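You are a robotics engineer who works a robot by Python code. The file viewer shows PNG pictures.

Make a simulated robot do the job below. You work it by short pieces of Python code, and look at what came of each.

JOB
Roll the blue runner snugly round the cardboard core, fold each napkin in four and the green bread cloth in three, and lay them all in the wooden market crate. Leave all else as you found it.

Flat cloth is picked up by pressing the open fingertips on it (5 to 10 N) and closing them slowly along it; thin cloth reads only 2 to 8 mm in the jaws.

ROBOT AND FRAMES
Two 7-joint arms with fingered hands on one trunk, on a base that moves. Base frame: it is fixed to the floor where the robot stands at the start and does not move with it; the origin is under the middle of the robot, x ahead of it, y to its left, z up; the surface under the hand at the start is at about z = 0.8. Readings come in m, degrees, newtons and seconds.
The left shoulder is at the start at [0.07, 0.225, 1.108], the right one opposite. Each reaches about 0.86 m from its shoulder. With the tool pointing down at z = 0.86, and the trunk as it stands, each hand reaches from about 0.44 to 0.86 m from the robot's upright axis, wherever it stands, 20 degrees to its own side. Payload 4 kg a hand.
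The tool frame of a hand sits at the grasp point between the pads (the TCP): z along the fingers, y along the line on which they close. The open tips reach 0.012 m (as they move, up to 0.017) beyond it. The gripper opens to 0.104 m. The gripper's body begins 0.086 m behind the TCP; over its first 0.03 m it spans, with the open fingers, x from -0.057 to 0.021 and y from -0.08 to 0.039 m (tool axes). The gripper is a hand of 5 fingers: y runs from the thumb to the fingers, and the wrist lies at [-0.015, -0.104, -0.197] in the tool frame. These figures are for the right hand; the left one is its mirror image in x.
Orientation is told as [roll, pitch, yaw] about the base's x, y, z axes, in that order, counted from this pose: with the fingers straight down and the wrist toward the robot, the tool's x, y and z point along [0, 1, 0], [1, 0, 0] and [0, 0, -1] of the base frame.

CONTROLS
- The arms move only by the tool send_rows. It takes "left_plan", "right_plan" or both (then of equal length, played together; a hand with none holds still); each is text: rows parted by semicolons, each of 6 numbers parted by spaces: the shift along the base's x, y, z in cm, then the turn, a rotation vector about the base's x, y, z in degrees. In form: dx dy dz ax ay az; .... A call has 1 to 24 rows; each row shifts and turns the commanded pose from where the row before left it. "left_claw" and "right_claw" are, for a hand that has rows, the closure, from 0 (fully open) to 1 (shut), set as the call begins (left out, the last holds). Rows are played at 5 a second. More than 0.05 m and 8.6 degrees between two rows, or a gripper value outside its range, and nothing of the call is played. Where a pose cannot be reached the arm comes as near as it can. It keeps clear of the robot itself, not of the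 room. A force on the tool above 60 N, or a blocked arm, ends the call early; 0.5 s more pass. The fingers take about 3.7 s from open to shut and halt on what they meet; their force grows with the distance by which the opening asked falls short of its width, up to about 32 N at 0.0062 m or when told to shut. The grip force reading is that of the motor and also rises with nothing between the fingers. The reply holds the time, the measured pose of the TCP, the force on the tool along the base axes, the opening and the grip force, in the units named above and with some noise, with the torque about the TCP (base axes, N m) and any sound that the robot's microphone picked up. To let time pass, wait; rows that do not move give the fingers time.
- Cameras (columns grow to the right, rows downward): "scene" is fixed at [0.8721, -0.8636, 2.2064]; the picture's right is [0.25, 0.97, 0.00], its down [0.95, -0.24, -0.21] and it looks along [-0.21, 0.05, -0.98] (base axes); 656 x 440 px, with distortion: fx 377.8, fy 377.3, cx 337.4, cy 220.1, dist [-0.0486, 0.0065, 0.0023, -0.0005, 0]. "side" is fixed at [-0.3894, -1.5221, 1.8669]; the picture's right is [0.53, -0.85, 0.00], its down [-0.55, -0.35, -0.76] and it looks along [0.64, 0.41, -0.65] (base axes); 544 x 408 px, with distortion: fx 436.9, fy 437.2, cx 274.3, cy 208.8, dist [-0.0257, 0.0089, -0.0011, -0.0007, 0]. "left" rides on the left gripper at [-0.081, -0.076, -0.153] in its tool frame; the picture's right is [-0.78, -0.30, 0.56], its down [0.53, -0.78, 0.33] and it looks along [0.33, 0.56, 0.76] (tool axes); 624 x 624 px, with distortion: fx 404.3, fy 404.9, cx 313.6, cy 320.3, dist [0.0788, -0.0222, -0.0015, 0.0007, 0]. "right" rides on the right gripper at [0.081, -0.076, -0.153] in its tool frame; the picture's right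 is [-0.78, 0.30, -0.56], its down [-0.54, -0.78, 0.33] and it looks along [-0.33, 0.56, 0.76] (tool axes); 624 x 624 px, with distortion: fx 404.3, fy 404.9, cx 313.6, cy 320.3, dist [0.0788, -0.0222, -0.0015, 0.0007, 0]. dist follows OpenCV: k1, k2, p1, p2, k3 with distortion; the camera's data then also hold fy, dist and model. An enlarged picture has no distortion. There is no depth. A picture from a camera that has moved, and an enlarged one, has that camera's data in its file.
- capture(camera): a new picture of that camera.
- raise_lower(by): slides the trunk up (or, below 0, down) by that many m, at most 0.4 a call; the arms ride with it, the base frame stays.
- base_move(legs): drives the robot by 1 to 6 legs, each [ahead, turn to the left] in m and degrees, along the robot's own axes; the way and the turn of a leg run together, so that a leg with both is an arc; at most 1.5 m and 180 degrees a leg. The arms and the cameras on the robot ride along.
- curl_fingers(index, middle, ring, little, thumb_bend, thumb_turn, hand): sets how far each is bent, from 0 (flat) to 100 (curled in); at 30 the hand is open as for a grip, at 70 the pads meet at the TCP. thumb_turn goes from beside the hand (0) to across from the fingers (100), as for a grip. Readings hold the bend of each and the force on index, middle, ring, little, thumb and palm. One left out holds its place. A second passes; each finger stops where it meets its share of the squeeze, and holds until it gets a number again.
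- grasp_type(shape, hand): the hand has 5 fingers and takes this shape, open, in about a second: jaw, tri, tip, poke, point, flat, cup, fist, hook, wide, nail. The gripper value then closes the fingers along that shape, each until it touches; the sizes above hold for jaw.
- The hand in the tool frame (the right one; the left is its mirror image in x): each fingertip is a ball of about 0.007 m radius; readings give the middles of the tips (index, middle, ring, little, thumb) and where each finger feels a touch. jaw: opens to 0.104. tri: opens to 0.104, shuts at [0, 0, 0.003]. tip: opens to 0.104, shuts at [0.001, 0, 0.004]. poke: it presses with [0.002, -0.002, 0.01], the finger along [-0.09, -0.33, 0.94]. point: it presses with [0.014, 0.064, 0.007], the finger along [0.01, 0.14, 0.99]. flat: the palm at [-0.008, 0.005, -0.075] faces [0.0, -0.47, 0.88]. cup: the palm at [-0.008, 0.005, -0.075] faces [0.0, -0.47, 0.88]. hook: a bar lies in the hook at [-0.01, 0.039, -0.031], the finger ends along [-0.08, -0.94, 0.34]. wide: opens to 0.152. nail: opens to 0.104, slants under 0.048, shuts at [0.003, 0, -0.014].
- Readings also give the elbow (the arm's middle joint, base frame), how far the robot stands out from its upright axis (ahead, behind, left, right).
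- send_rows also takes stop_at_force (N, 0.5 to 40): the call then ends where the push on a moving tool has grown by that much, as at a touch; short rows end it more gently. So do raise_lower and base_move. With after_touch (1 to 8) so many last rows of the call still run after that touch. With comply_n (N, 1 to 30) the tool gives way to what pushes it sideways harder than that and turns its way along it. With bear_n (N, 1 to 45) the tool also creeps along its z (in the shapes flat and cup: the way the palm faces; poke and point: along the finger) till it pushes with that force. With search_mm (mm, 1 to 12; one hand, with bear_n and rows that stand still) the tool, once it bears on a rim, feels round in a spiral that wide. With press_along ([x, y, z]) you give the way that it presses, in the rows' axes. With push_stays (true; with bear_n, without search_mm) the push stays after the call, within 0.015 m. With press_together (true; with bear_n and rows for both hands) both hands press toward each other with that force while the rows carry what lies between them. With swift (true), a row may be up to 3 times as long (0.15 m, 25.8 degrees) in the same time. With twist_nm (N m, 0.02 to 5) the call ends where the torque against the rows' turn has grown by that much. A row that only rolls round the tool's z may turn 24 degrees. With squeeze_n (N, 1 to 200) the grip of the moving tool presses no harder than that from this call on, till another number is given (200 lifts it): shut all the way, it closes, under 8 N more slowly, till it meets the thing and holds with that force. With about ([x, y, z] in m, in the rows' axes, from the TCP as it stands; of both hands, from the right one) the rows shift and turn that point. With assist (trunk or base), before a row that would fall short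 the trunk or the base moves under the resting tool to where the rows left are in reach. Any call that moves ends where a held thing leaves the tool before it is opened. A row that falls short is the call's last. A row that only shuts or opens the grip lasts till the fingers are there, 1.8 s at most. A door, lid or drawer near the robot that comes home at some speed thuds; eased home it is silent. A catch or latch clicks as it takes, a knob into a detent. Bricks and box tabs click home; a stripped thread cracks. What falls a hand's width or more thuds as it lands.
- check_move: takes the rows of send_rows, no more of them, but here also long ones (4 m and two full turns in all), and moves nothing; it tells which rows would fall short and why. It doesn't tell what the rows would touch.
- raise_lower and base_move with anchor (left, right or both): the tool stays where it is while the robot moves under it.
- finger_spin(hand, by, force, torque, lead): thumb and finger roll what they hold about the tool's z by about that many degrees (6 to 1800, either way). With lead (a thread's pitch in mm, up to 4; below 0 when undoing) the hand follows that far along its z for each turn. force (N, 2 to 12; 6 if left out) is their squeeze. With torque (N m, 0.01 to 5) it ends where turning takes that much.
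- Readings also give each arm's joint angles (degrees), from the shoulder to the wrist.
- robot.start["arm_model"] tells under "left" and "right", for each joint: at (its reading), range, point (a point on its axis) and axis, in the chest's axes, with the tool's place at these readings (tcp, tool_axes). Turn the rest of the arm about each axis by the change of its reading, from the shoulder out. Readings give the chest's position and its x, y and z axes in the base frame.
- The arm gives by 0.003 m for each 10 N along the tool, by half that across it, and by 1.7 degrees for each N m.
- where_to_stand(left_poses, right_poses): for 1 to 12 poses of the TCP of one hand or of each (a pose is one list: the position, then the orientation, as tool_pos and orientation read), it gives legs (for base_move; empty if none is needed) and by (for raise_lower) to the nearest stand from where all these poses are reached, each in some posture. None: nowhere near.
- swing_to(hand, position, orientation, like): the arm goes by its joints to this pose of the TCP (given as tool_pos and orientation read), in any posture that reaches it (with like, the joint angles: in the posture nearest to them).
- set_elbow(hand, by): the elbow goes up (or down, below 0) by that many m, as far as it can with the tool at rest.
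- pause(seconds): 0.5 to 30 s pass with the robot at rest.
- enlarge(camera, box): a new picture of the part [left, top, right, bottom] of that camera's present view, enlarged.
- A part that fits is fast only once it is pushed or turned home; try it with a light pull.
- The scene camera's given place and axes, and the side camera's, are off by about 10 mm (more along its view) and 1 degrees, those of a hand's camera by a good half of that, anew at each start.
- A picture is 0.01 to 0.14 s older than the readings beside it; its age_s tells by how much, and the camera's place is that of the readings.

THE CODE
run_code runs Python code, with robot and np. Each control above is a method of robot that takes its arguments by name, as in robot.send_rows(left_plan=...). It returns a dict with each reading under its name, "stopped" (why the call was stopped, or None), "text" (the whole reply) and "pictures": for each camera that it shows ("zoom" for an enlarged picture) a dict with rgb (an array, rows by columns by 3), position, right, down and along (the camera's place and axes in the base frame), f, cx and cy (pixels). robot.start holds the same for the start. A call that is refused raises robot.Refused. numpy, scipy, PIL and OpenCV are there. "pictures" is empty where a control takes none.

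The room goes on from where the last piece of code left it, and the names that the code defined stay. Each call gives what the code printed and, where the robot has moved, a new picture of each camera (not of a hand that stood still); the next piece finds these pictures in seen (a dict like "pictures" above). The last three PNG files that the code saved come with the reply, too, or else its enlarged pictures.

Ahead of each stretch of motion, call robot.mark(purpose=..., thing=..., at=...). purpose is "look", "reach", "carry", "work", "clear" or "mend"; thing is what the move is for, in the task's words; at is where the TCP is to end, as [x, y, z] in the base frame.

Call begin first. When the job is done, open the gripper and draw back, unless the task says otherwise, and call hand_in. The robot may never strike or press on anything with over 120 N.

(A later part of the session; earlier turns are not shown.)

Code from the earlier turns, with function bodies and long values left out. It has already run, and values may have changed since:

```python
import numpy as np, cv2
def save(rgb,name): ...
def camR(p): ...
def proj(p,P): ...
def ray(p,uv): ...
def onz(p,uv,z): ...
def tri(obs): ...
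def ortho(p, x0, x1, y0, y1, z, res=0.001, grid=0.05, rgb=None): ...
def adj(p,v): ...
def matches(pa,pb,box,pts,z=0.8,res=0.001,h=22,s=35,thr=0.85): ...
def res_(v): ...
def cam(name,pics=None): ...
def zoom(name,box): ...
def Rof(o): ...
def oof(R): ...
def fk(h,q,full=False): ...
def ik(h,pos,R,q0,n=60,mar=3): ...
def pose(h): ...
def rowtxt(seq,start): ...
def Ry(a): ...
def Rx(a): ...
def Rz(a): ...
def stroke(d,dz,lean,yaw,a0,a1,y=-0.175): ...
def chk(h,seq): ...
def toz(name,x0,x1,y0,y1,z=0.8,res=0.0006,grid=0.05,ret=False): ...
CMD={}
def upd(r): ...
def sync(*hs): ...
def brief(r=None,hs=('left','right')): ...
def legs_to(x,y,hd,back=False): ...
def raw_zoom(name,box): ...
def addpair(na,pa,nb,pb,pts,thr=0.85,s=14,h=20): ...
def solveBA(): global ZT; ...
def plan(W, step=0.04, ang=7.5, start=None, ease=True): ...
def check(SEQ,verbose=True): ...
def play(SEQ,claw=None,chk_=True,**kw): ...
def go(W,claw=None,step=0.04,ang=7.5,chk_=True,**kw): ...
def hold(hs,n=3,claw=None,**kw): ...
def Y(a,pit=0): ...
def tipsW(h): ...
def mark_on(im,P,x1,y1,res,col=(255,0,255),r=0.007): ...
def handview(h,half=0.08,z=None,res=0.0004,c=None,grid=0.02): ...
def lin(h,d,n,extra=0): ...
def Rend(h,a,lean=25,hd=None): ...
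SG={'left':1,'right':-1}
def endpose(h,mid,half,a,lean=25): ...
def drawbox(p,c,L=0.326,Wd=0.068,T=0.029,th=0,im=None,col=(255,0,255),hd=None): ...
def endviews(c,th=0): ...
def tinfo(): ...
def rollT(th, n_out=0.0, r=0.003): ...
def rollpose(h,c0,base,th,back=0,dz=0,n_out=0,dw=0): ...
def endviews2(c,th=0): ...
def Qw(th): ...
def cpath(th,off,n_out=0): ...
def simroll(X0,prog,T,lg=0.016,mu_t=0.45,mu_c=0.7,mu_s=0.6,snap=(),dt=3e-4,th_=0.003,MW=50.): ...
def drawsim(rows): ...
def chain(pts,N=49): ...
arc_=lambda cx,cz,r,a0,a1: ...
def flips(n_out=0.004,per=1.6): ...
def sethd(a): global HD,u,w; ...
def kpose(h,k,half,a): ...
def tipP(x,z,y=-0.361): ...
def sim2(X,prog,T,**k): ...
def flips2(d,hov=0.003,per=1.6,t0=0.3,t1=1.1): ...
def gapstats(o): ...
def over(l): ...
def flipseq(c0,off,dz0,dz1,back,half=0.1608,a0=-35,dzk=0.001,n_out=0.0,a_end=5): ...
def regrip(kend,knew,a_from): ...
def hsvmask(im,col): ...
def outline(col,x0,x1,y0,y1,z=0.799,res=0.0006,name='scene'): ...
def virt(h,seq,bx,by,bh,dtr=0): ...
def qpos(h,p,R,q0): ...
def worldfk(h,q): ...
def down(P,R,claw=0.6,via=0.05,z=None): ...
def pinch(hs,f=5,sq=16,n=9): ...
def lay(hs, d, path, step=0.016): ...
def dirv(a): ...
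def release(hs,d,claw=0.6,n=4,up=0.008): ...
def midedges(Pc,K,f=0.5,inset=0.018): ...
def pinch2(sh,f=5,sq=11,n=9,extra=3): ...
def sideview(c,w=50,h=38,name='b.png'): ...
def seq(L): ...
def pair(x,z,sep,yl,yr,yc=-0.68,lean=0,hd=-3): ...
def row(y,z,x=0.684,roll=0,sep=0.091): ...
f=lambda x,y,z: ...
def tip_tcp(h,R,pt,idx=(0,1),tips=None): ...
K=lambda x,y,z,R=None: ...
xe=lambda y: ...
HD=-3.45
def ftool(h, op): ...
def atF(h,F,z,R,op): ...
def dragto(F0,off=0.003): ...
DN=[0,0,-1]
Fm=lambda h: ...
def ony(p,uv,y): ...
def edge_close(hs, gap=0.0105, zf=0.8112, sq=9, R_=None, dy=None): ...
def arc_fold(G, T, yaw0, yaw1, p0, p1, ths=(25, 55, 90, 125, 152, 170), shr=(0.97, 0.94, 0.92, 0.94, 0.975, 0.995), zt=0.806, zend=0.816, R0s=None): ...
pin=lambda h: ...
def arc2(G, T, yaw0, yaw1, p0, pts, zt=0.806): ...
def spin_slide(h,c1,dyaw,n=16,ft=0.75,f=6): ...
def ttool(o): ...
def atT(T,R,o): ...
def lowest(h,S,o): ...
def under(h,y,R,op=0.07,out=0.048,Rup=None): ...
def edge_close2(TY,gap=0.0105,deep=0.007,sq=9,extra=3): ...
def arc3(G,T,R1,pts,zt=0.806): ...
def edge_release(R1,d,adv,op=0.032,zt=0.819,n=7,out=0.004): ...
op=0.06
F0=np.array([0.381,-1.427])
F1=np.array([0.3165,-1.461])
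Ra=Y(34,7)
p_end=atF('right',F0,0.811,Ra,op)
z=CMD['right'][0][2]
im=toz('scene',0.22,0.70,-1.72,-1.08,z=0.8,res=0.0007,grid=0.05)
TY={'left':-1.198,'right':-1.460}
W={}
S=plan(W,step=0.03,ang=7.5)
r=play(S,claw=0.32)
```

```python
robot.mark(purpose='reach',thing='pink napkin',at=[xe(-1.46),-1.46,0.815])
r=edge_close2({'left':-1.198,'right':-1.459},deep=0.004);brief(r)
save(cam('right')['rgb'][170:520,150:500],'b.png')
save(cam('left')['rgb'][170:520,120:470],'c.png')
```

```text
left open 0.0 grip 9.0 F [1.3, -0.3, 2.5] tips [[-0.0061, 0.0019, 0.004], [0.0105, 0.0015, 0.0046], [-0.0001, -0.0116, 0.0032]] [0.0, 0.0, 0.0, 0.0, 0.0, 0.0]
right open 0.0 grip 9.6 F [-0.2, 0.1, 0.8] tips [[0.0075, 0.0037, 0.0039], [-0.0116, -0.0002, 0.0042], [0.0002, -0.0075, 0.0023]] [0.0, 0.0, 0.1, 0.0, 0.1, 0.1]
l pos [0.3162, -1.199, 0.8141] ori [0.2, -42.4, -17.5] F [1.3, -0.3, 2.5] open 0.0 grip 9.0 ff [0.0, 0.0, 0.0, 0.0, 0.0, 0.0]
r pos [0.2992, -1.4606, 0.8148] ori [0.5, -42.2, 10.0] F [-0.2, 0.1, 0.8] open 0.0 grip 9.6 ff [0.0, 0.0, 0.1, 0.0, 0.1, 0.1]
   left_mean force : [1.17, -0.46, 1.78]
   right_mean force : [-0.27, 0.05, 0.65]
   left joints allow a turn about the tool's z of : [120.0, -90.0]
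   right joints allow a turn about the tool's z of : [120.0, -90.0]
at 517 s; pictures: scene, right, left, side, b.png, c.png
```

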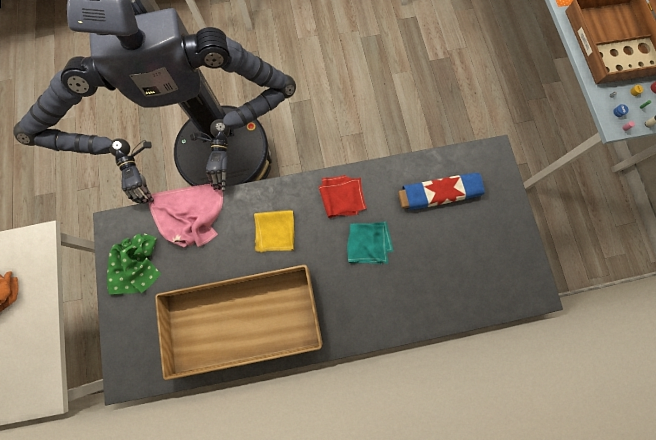

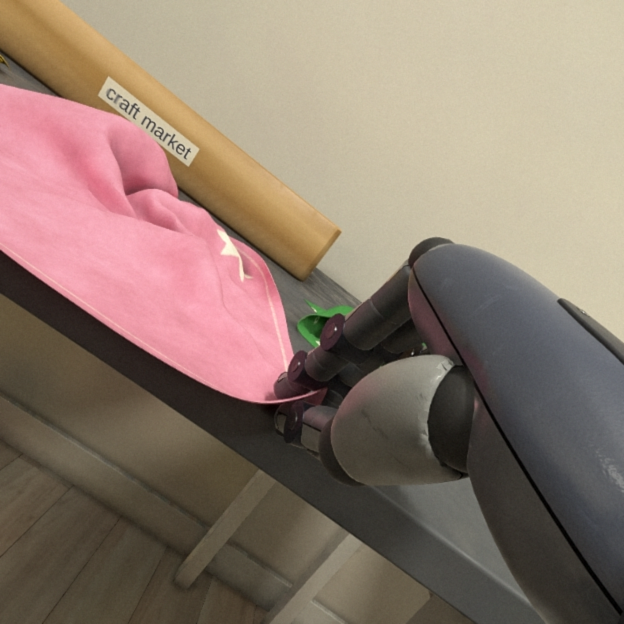

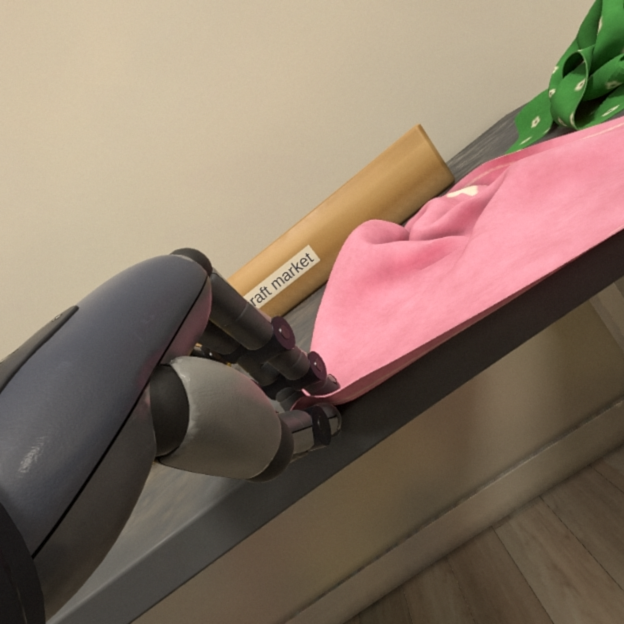

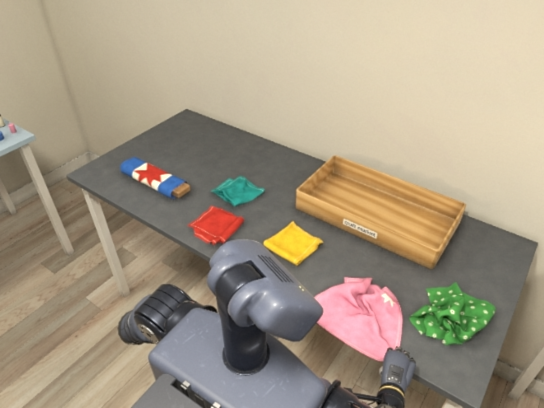

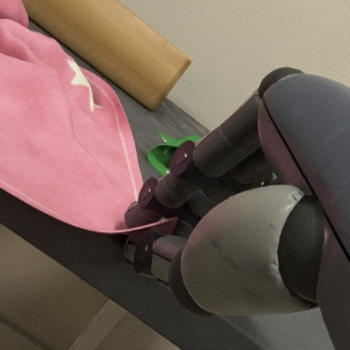

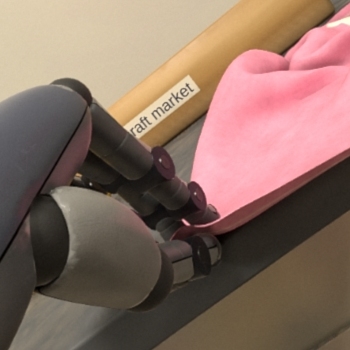

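```python
GP={h:pin(h) for h in SG}; sepP=np.linalg.norm(GP['left']-GP['right']);print(sepP)
def PP(x,z,pit,yc,sep,yw=14,hd=HD):
    c=np.array([x,yc,z]);e=dirv(90+hd);o={}
    for h in SG:
        R=Y(hd-SG[h]*yw,pit);o[h]=(c+SG[h]*e*sep/2-R@np.array([0,-0.002,0.004]),R)
    return o
L=[PP(0.335,0.87,-43,-1.328,sepP),PP(0.43,1.0,-43,-1.31,sepP),PP(0.57,1.14,-40,-1.295,sepP)]
S=plan(seq(L),step=0.035)
print(check(S))
robot.mark(purpose='work',thing='pink napkin',at=L[-1]['right'][0].tolist())
r=play(S);brief(r)
sideview([0.55,-1.30,0.96],w=100,h=75)
save(zoom('scene',[130,170,270,290])['rgb'],'a.png')
```

```text
0.2615558611361357
True
l pos [0.5762, -1.1636, 1.1408] ori [-0.1, -39.5, -17.4] F [0.1, -1.8, 1.3] open 0.0 grip 9.0 ff [0.1, 0.0, 0.0, 0.0, 0.1, 0.0]
r pos [0.5594, -1.4284, 1.141] ori [0.4, -39.3, 10.2] F [-0.4, -1.3, -0.1] open 0.0 grip 9.2 ff [0.0, 0.1, 0.0, 0.0, 0.1, 0.0]
   left joints allow a turn about the tool's z of : [140.0, -90.0]
   right joints allow a turn about the tool's z of : [150.0, -180.0]
at 521 s; pictures: scene, right, left, side, b.png, a.png
```

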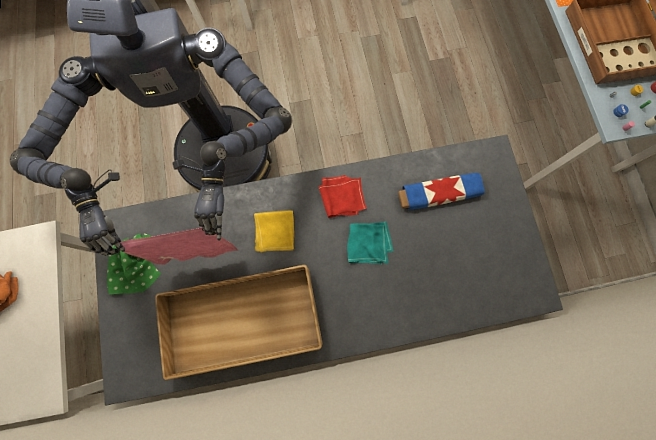

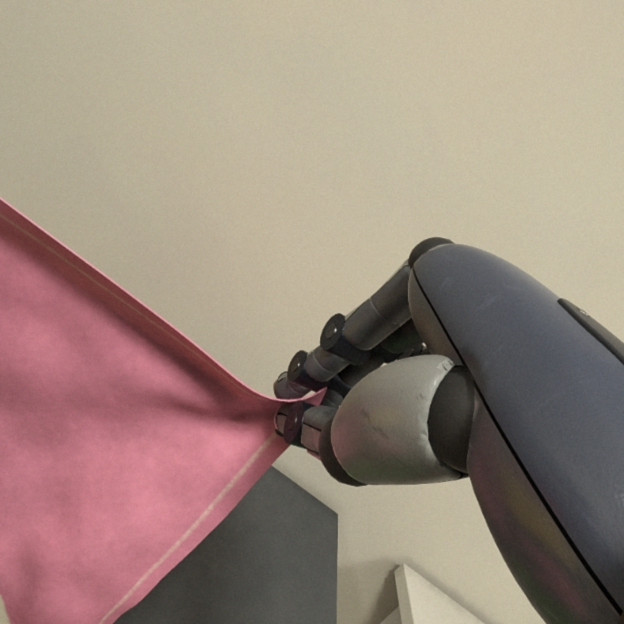

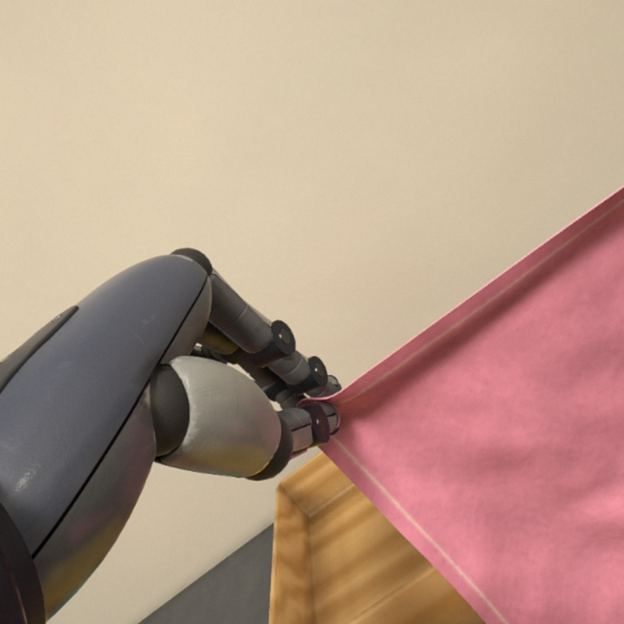

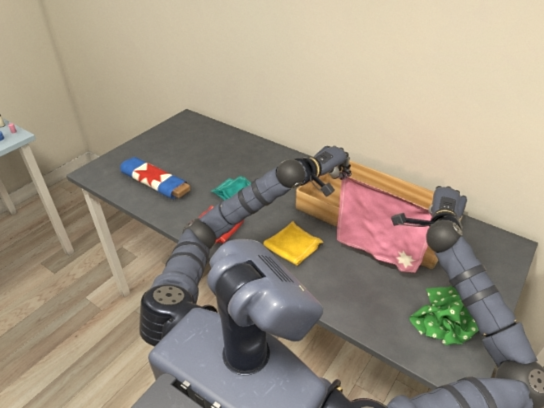

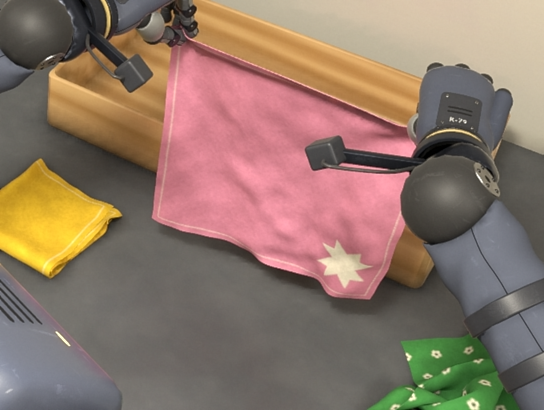

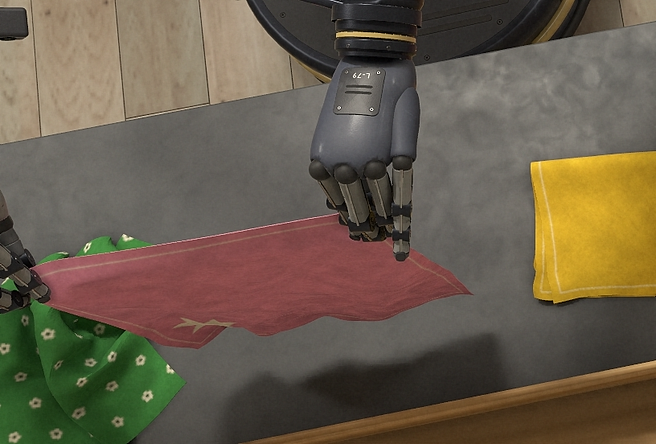

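```python
ps=cam('side');pc=cam('scene')
zs=sideview([0.55,-1.30,0.96],w=100,h=75,name=None)
uvc=proj(ps,[[0.55,-1.30,0.96]])[0];qs=zoom('side',[uvc[0]-100,uvc[1]-75,uvc[0]+100,uvc[1]+75]);qc=zoom('scene',[130,170,270,290])
print('BL',tri([(qs,(153,218)),(qc,(473,294))]));print('BR',tri([(qs,(369,299)),(qc,(197,349))]))
yc=-1.292
L=[PP(0.625,1.125,-40,yc-0.003,sepP),PP(0.60,1.075,-43,yc-0.002,sepP),PP(0.53,0.985,-43,yc,sepP),PP(0.44,0.90,-43,yc,sepP),PP(0.375,0.85,-43,yc,sepP),PP(0.335,0.826,-43,yc,sepP)]
S=plan(seq(L),step=0.025)
print(len(S['left']),check(S))
robot.mark(purpose='work',thing='pink napkin',at=L[-1]['right'][0].tolist())
r=play(S);brief(r)
im=toz('scene',0.22,0.72,-1.62,-1.02,z=0.8,res=0.0007,grid=0.05); save(im,'a.png')
sideview([0.47,-1.30,0.8],w=90,h=68)
```

```text
BL (array([ 0.58576113, -1.15432917,  0.83417093]), [0.0022648015249687463, 0.002264801524968887])
BR (array([ 0.57530966, -1.4240212 ,  0.85714217]), [0.00019793478177289263, 0.00019793478177264592])
21 True
l pos [0.3416, -1.161, 0.8269] ori [-0.1, -42.5, -17.4] F [-0.1, -2.3, 1.9] open 0.0 grip 9.0 ff [0.1, 0.0, 0.0, 0.0, 0.1, 0.1]
r pos [0.3242, -1.4254, 0.8272] ori [0.6, -42.2, 10.2] F [-1.3, -1.7, 2.0] open 0.0 grip 8.6 ff [0.1, 0.1, 0.0, 0.0, 0.0, 0.0]
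   left joints allow a turn about the tool's z of : [100.0, -70.0]
   right joints allow a turn about the tool's z of : [120.0, -100.0]
at 529 s; pictures: scene, right, left, side, a.png, b.png
```

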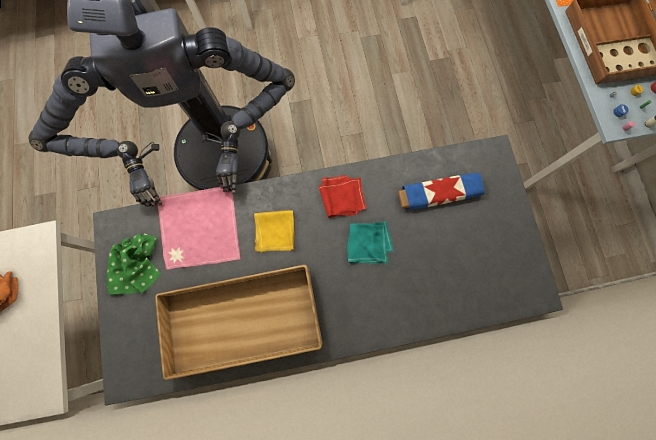

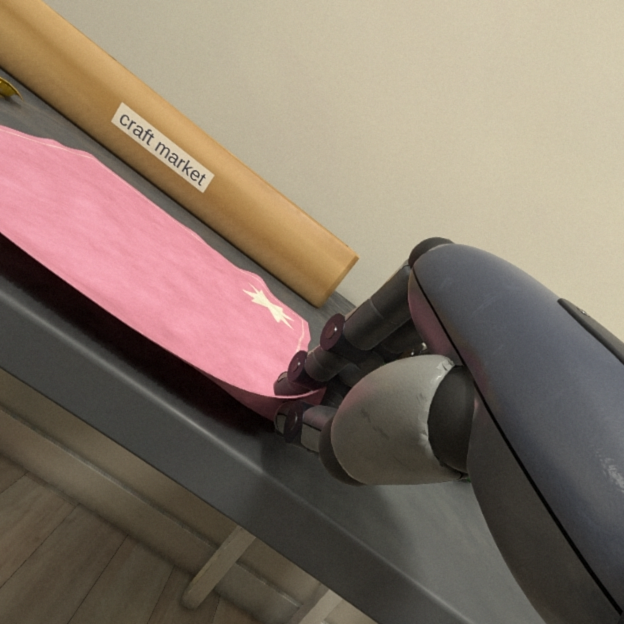

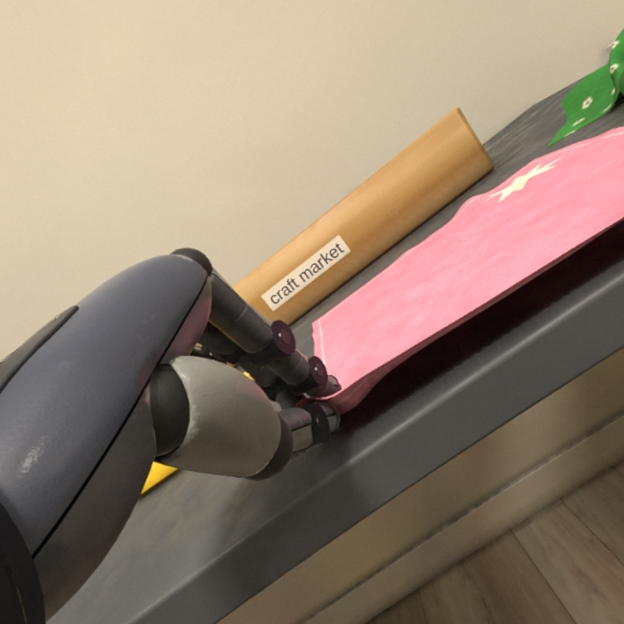

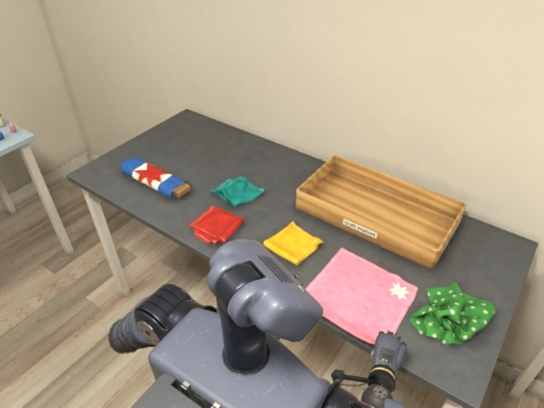

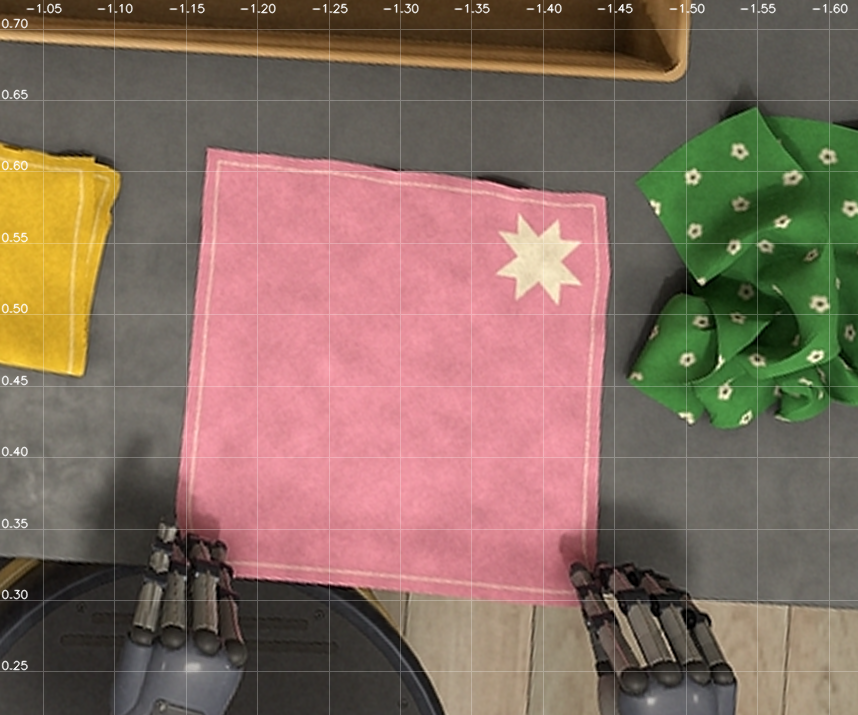

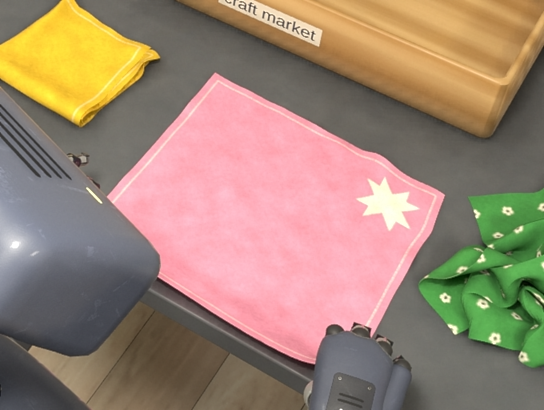

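```python
L=[PP(0.305,0.818,-43,yc,sepP)]
r=go(seq(L),step=0.014);brief(r)
PK,KK=outline('pink',0.33,0.70,-1.50,-1.11)
print({h:pin(h).round(4) for h in SG})
save(toz('scene',0.24,0.70,-1.52,-1.08,z=0.8,res=0.0006,grid=0.02),'a.png')
save(np.hstack([zoom('left',[230,300,430,500])['rgb'],zoom('right',[200,300,400,500])['rgb']]),'c.png')
```

```text
l pos [0.3112, -1.1608, 0.819] ori [-0.1, -42.6, -17.4] F [0.9, -1.8, 2.6] open 0.0 grip 9.0 ff [0.1, 0.0, 0.0, 0.1, 0.0, 0.1]
r pos [0.2944, -1.4255, 0.8185] ori [0.6, -42.2, 10.2] F [-1.2, -0.5, 1.8] open 0.0 grip 9.3 ff [0.0, 0.0, 0.0, 0.0, 0.0, 0.0]
   left joints allow a turn about the tool's z of : [110.0, -70.0]
   right joints allow a turn about the tool's z of : [120.0, -100.0]
pink angle -5.0 size 0.260 x 0.296 area 0.0702 {'NL': [0.33, -1.144], 'NR': [0.33, -1.439], 'FL': [0.589, -1.165], 'FR': [0.554, -1.445]}
{'left': array([ 0.3124, -1.1612,  0.8147]), 'right': array([ 0.2956, -1.4252,  0.8142])}
at 531 s; pictures: scene, right, left, side, a.png, c.png
```

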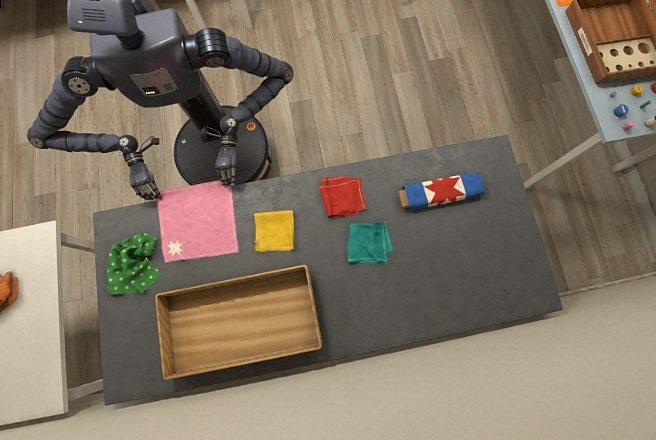

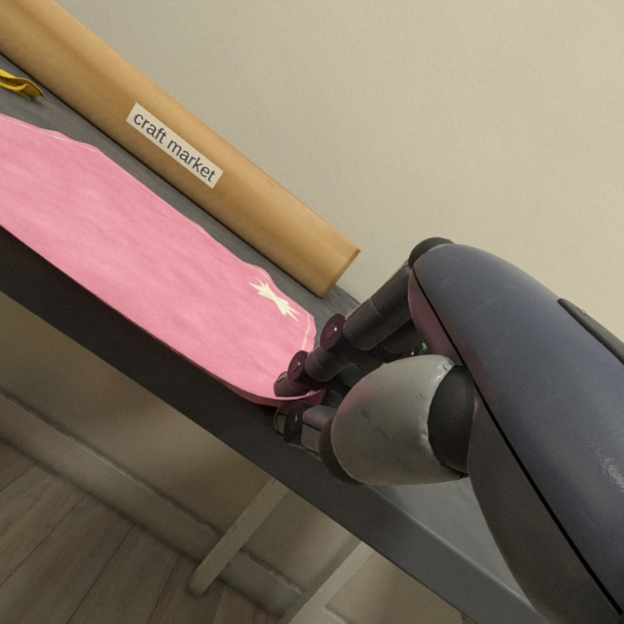

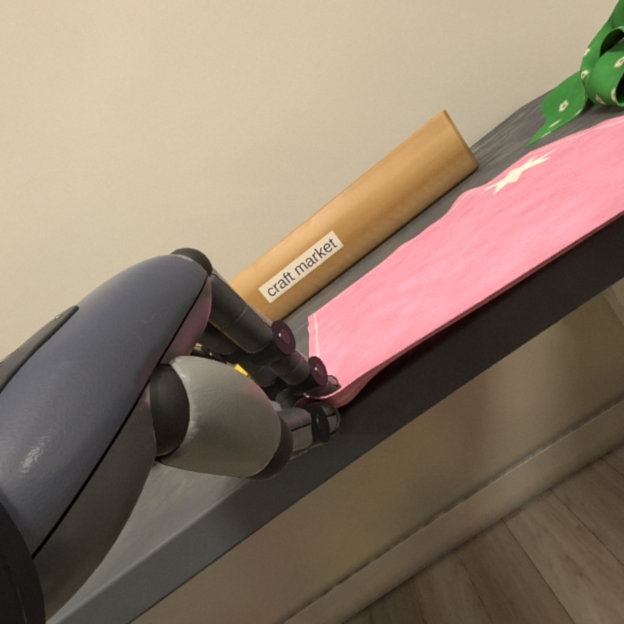

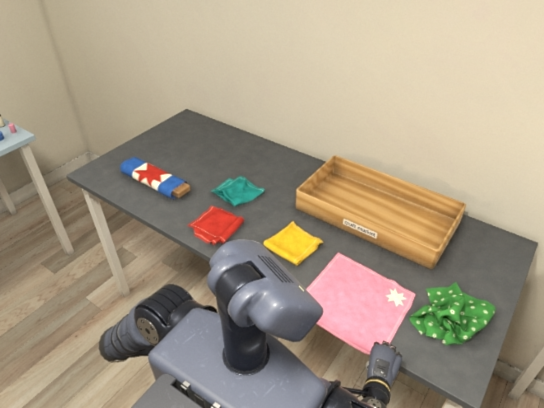

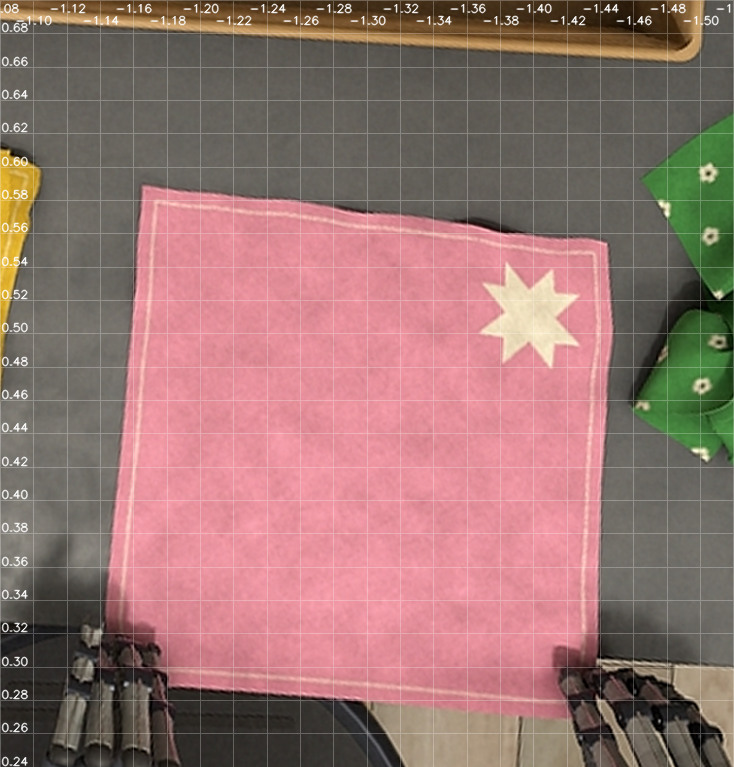

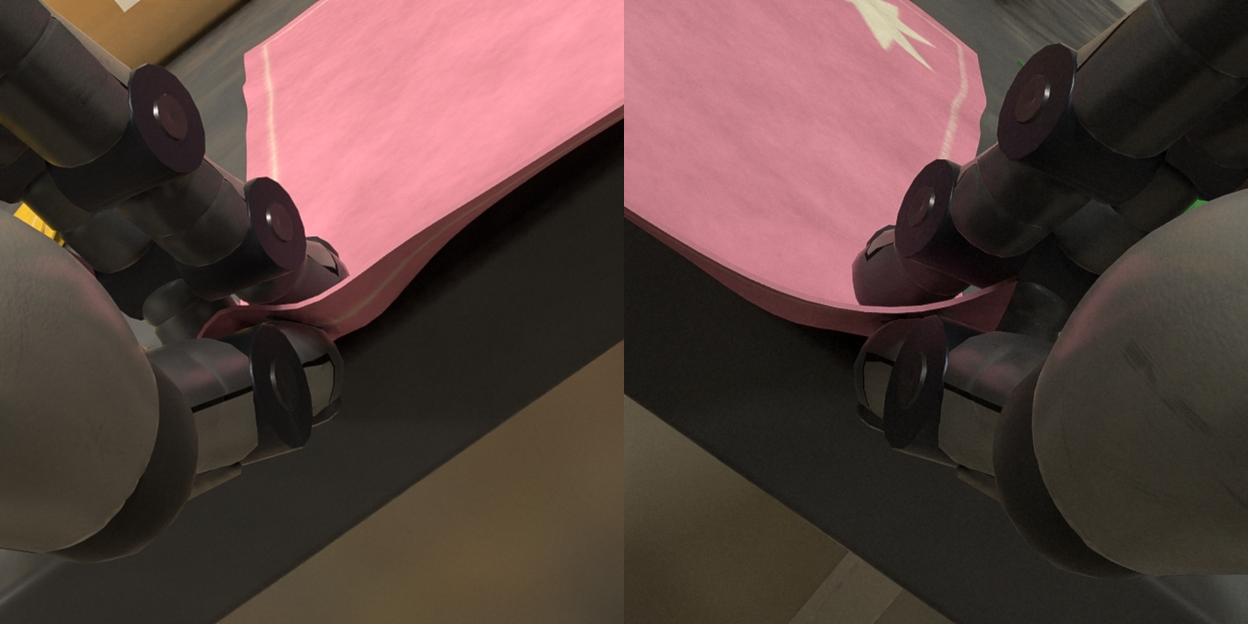

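```python
G={h:pin(h) for h in SG}
mid=np.r_[(KK['FL']+KK['FR'])/2,0];hd=-6.3;d=dirv(hd);e=dirv(hd+90)
T={'left':mid+e*sepP/2-d*0.014,'right':mid-e*sepP/2-d*0.018};print(T)
R1={h:Y(hd-SG[h]*12,16) for h in SG}
A1=[(0.015,0.1,0.06),(0.16,0.43,0.43),(0.33,0.74,0.68),(0.5,0.90,0.79),(0.68,0.83,0.87),(0.86,0.5,0.95),(0.965,0.836,1),(1.0,0.818,1)]
WY=arc3(G,T,R1,A1);S=plan(WY,0.018,5.5);ok=check(S);print(ok,len(S['left']))
if ok:
    robot.mark(purpose='work',thing='pink napkin',at=WY['left'][-1][0].tolist())
    r=play(S);brief(r)
    sideview([0.50,-1.30,0.82],80,60)
    save(toz('scene',0.34,0.70,-1.52,-1.08,z=0.803,res=0.0006,grid=0.02),'a.png')
    save(np.hstack([zoom('left',[200,280,460,540])['rgb'],zoom('right',[170,280,430,540])['rgb']]),'c.png')
```

```text
{'left': array([ 0.57203537, -1.17347556,  0.        ]), 'right': array([ 0.53935788, -1.43301294,  0.        ])}
True 22
l pos [0.574, -1.1741, 0.8177] ori [-0.2, 16.4, -18.2] F [0.5, 1.5, 0.2] open 0.0 grip 8.9 ff [0.0, 0.0, 0.0, 0.0, 0.0, 0.0]
r pos [0.5403, -1.4352, 0.8179] ori [0.2, 16.5, 5.7] F [1.1, 0.3, 0.3] open 0.0 grip 9.4 ff [0.0, 0.1, 0.1, 0.0, 0.1, 0.1]
   left joints allow a turn about the tool's z of : [30.0, -60.0]
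   right joints allow a turn about the tool's z of : [70.0, -50.0]
at 536 s; pictures: scene, right, left, side, b.png, a.png, c.png
```

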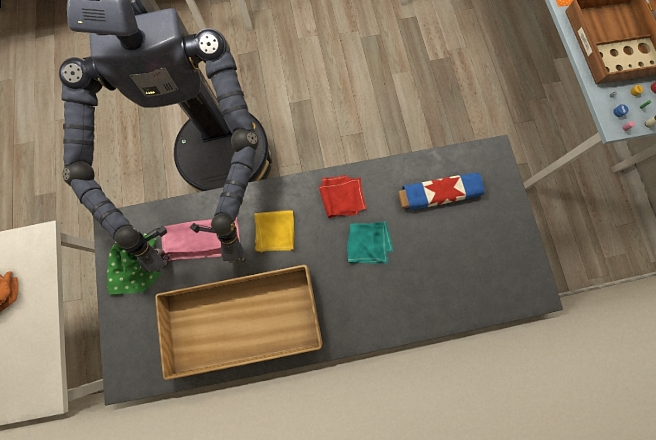

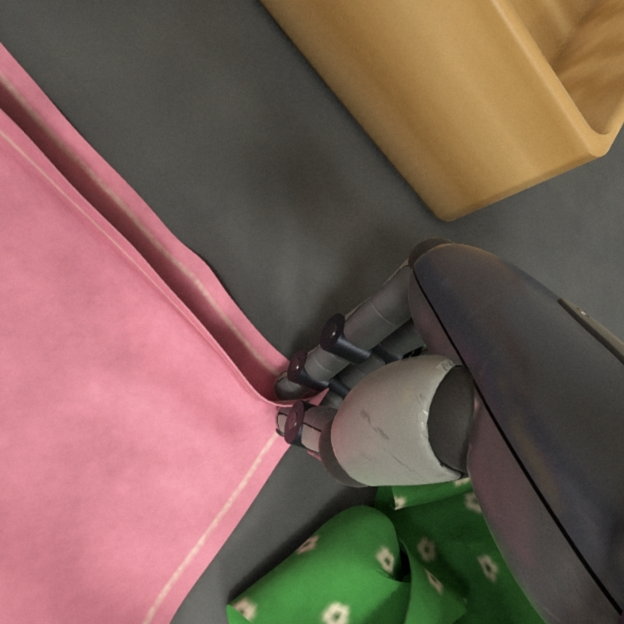

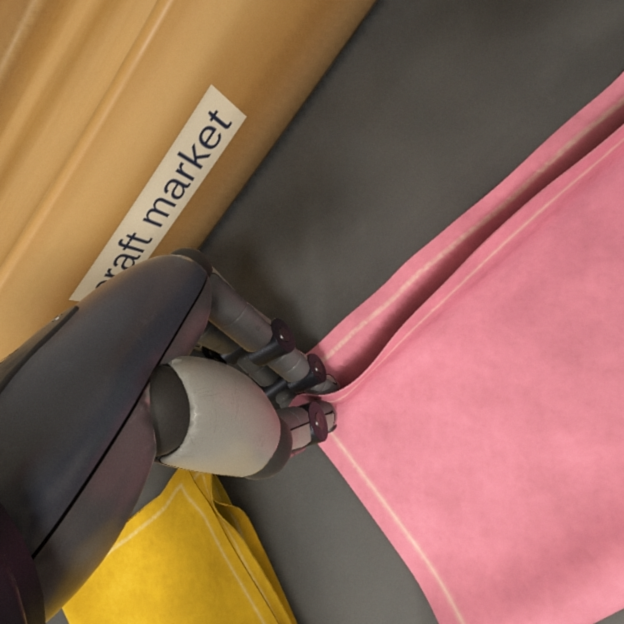

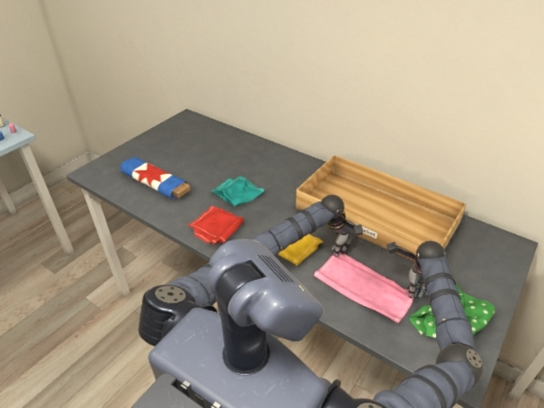

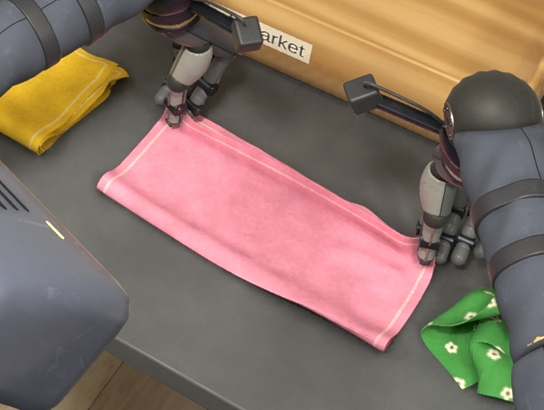

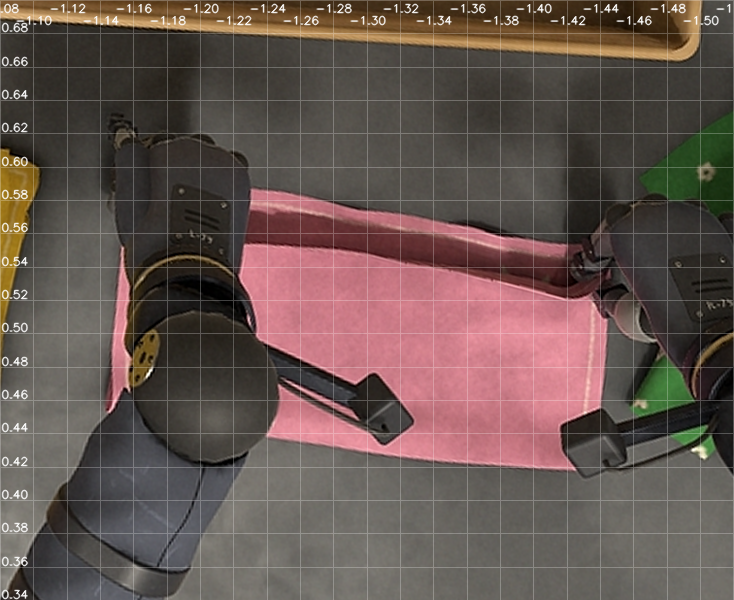

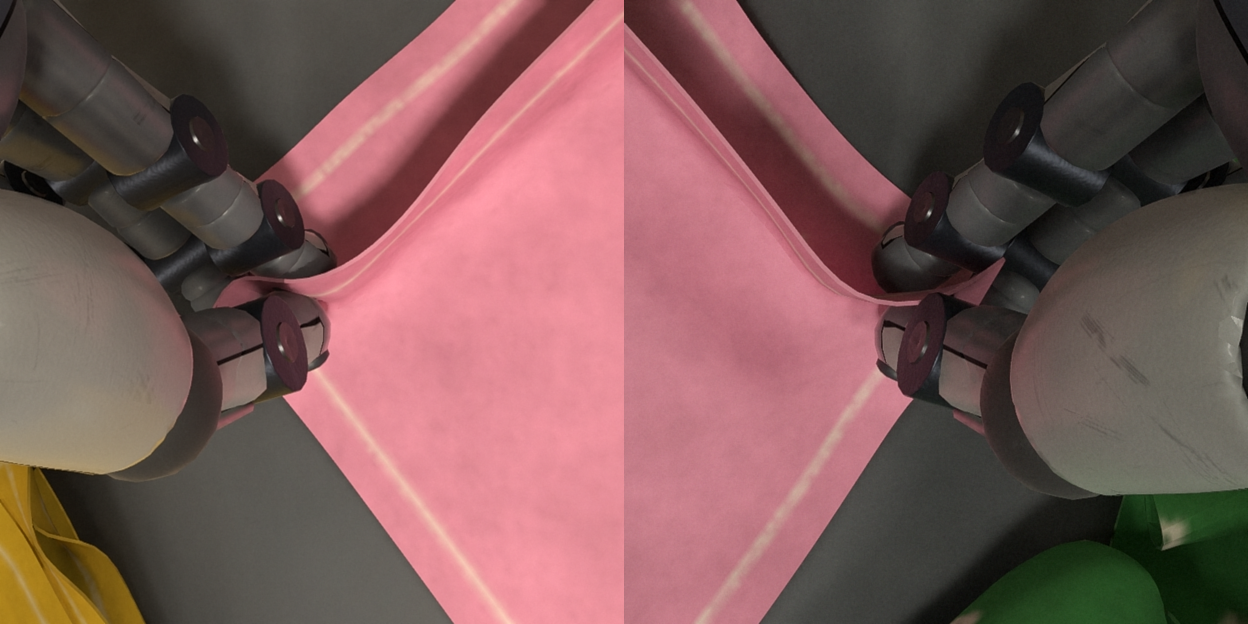

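```python
robot.mark(purpose='clear',thing='pink napkin',at=[0.57,-1.44,0.87])
edge_release({h:Y(hd-SG[h]*12,4) for h in SG},d,{'left':0.021,'right':0.023},op=0.034,zt=0.8165,out=0.002)
r=go({h:[(CMD[h][0]+d*0.005+[0,0,0.02],CMD[h][1]),(CMD[h][0]+SG[h]*e*(0.035 if h=='left' else 0.0)+[-0.025,0,0.07],Y(hd-SG[h]*30,0))] for h in SG},step=0.025);brief(r)
sideview([0.50,-1.30,0.82],80,60)
save(toz('scene',0.34,0.70,-1.52,-1.08,z=0.803,res=0.0006,grid=0.02),'a.png')
```

```text
l pos [0.5895, -1.1452, 0.8848] ori [0.2, 0.5, -36.5] F [1.0, -0.1, -0.1] open 0.0337 grip 0.2 ff [0.1, 0.0, 0.0, 0.1, 0.1, 0.1]
r pos [0.5542, -1.4384, 0.8846] ori [0.1, 1.0, 23.6] F [0.5, -1.4, -0.9] open 0.0347 grip 0.0 ff [0.0, 0.0, 0.0, 0.1, 0.0, 0.1]
   left joints allow a turn about the tool's z of : [40.0, -110.0]
   right joints allow a turn about the tool's z of : [110.0, -60.0]
at 539 s; pictures: scene, right, left, side, b.png, a.png
```

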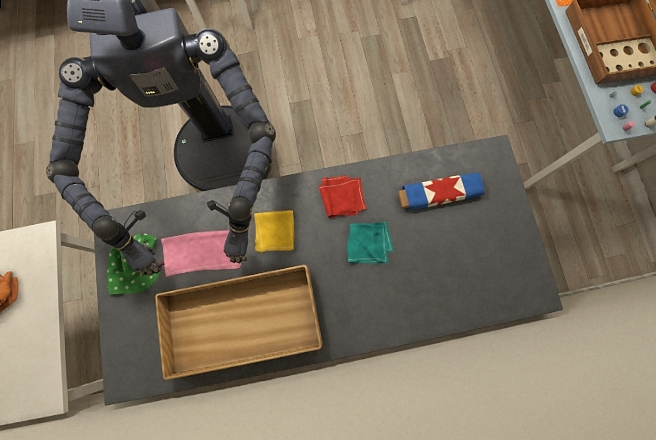

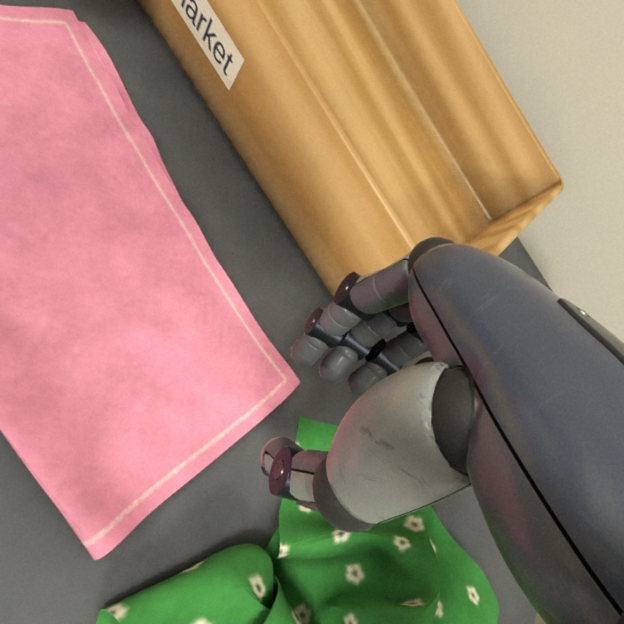

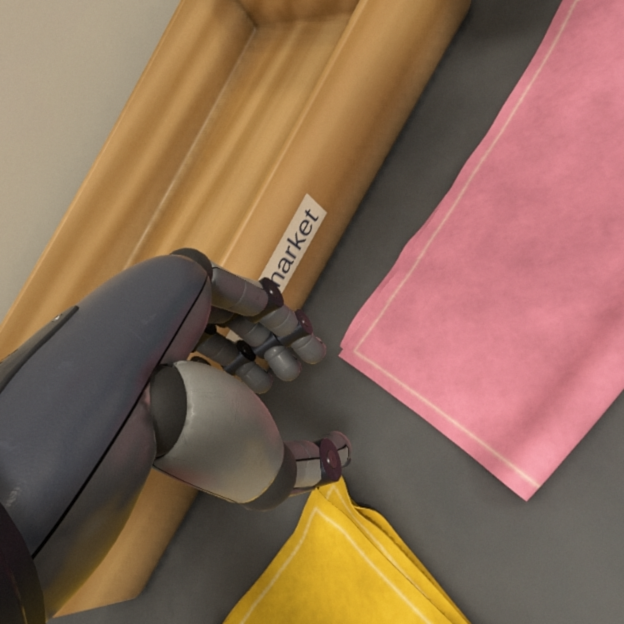

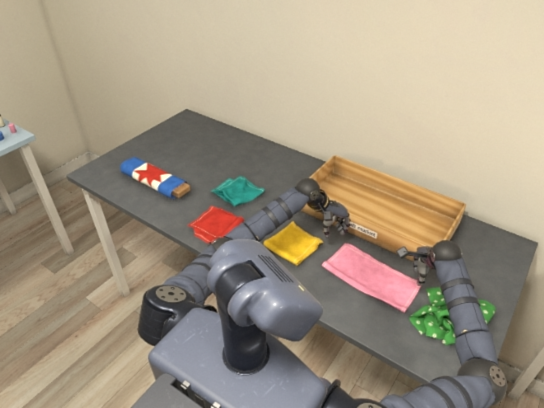

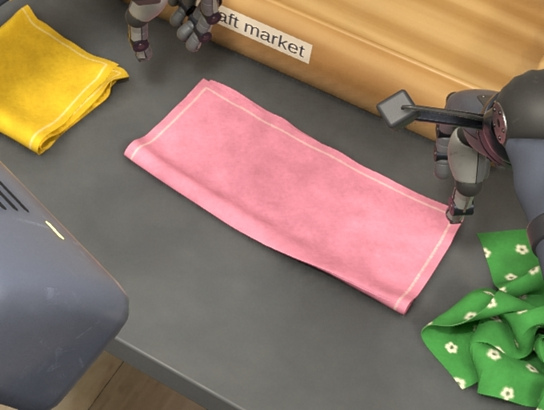

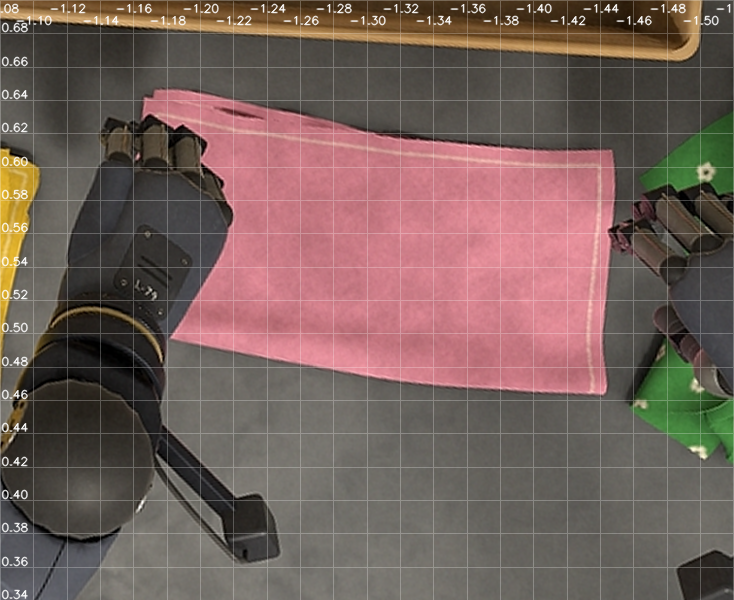

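```python
c0=np.array([0.548,-1.303,0]);c1=np.array([xe(-1.285)-0.027+0.144,-1.285,0])
robot.mark(purpose='reach',thing='pink napkin',at=[c0[0],c0[1],0.813])
W={'right':[((0.552,-1.365,0.875),Y(60)),((c0[0],c0[1],0.845),Y(83,-0.5)),((c0[0],c0[1],0.818),Y(83,-0.5))],
   'left':[((0.54,-1.10,0.90),Y(-36,-5)),((0.48,-1.07,0.90),Y(-38,-12)),((0.45,-1.065,0.895),Y(-38,-16))]}
r=go(W,claw={'right':0.08,'left':0.33},step=0.03,ang=6.5)
hold(['right'],4,bear_n=6);sync('right');brief(hs=['right'])
robot.mark(purpose='work',thing='pink napkin',at=[c1[0],c1[1],0.813])
r=play(spin_slide('right',c1,-86.5),bear_n=6);sync('right');brief(r)
sideview([0.44,-1.29,0.82],80,60)
save(toz('scene',0.24,0.70,-1.50,-1.08,z=0.802,res=0.0006,grid=0.02),'a.png')
```

```text
r pos [0.5465, -1.305, 0.8119] ori [0.1, -0.1, 82.6] F [0.5, -2.3, 5.9] open 0.0941 grip 0.1 ff [0.0, 0.0, 0.1, 0.1, 0.1, 0.1]
l pos [0.4482, -1.0647, 0.8925] ori [0.2, -15.4, -38.2] F [0.3, -0.4, 0.2] open 0.0703 grip 0.0 ff [0.1, 0.0, 0.0, 0.0, 0.0, 0.1]
r pos [0.4318, -1.2847, 0.8117] ori [0.2, -0.4, -3.4] F [1.5, 0.2, 7.3] open 0.0941 grip 0.2 ff [0.0, 0.0, 0.0, 0.1, 0.0, 0.1]
   right joints allow a turn about the tool's z of : [40.0, -160.0]
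at 547 s; pictures: scene, right, left, side, b.png, a.png
```

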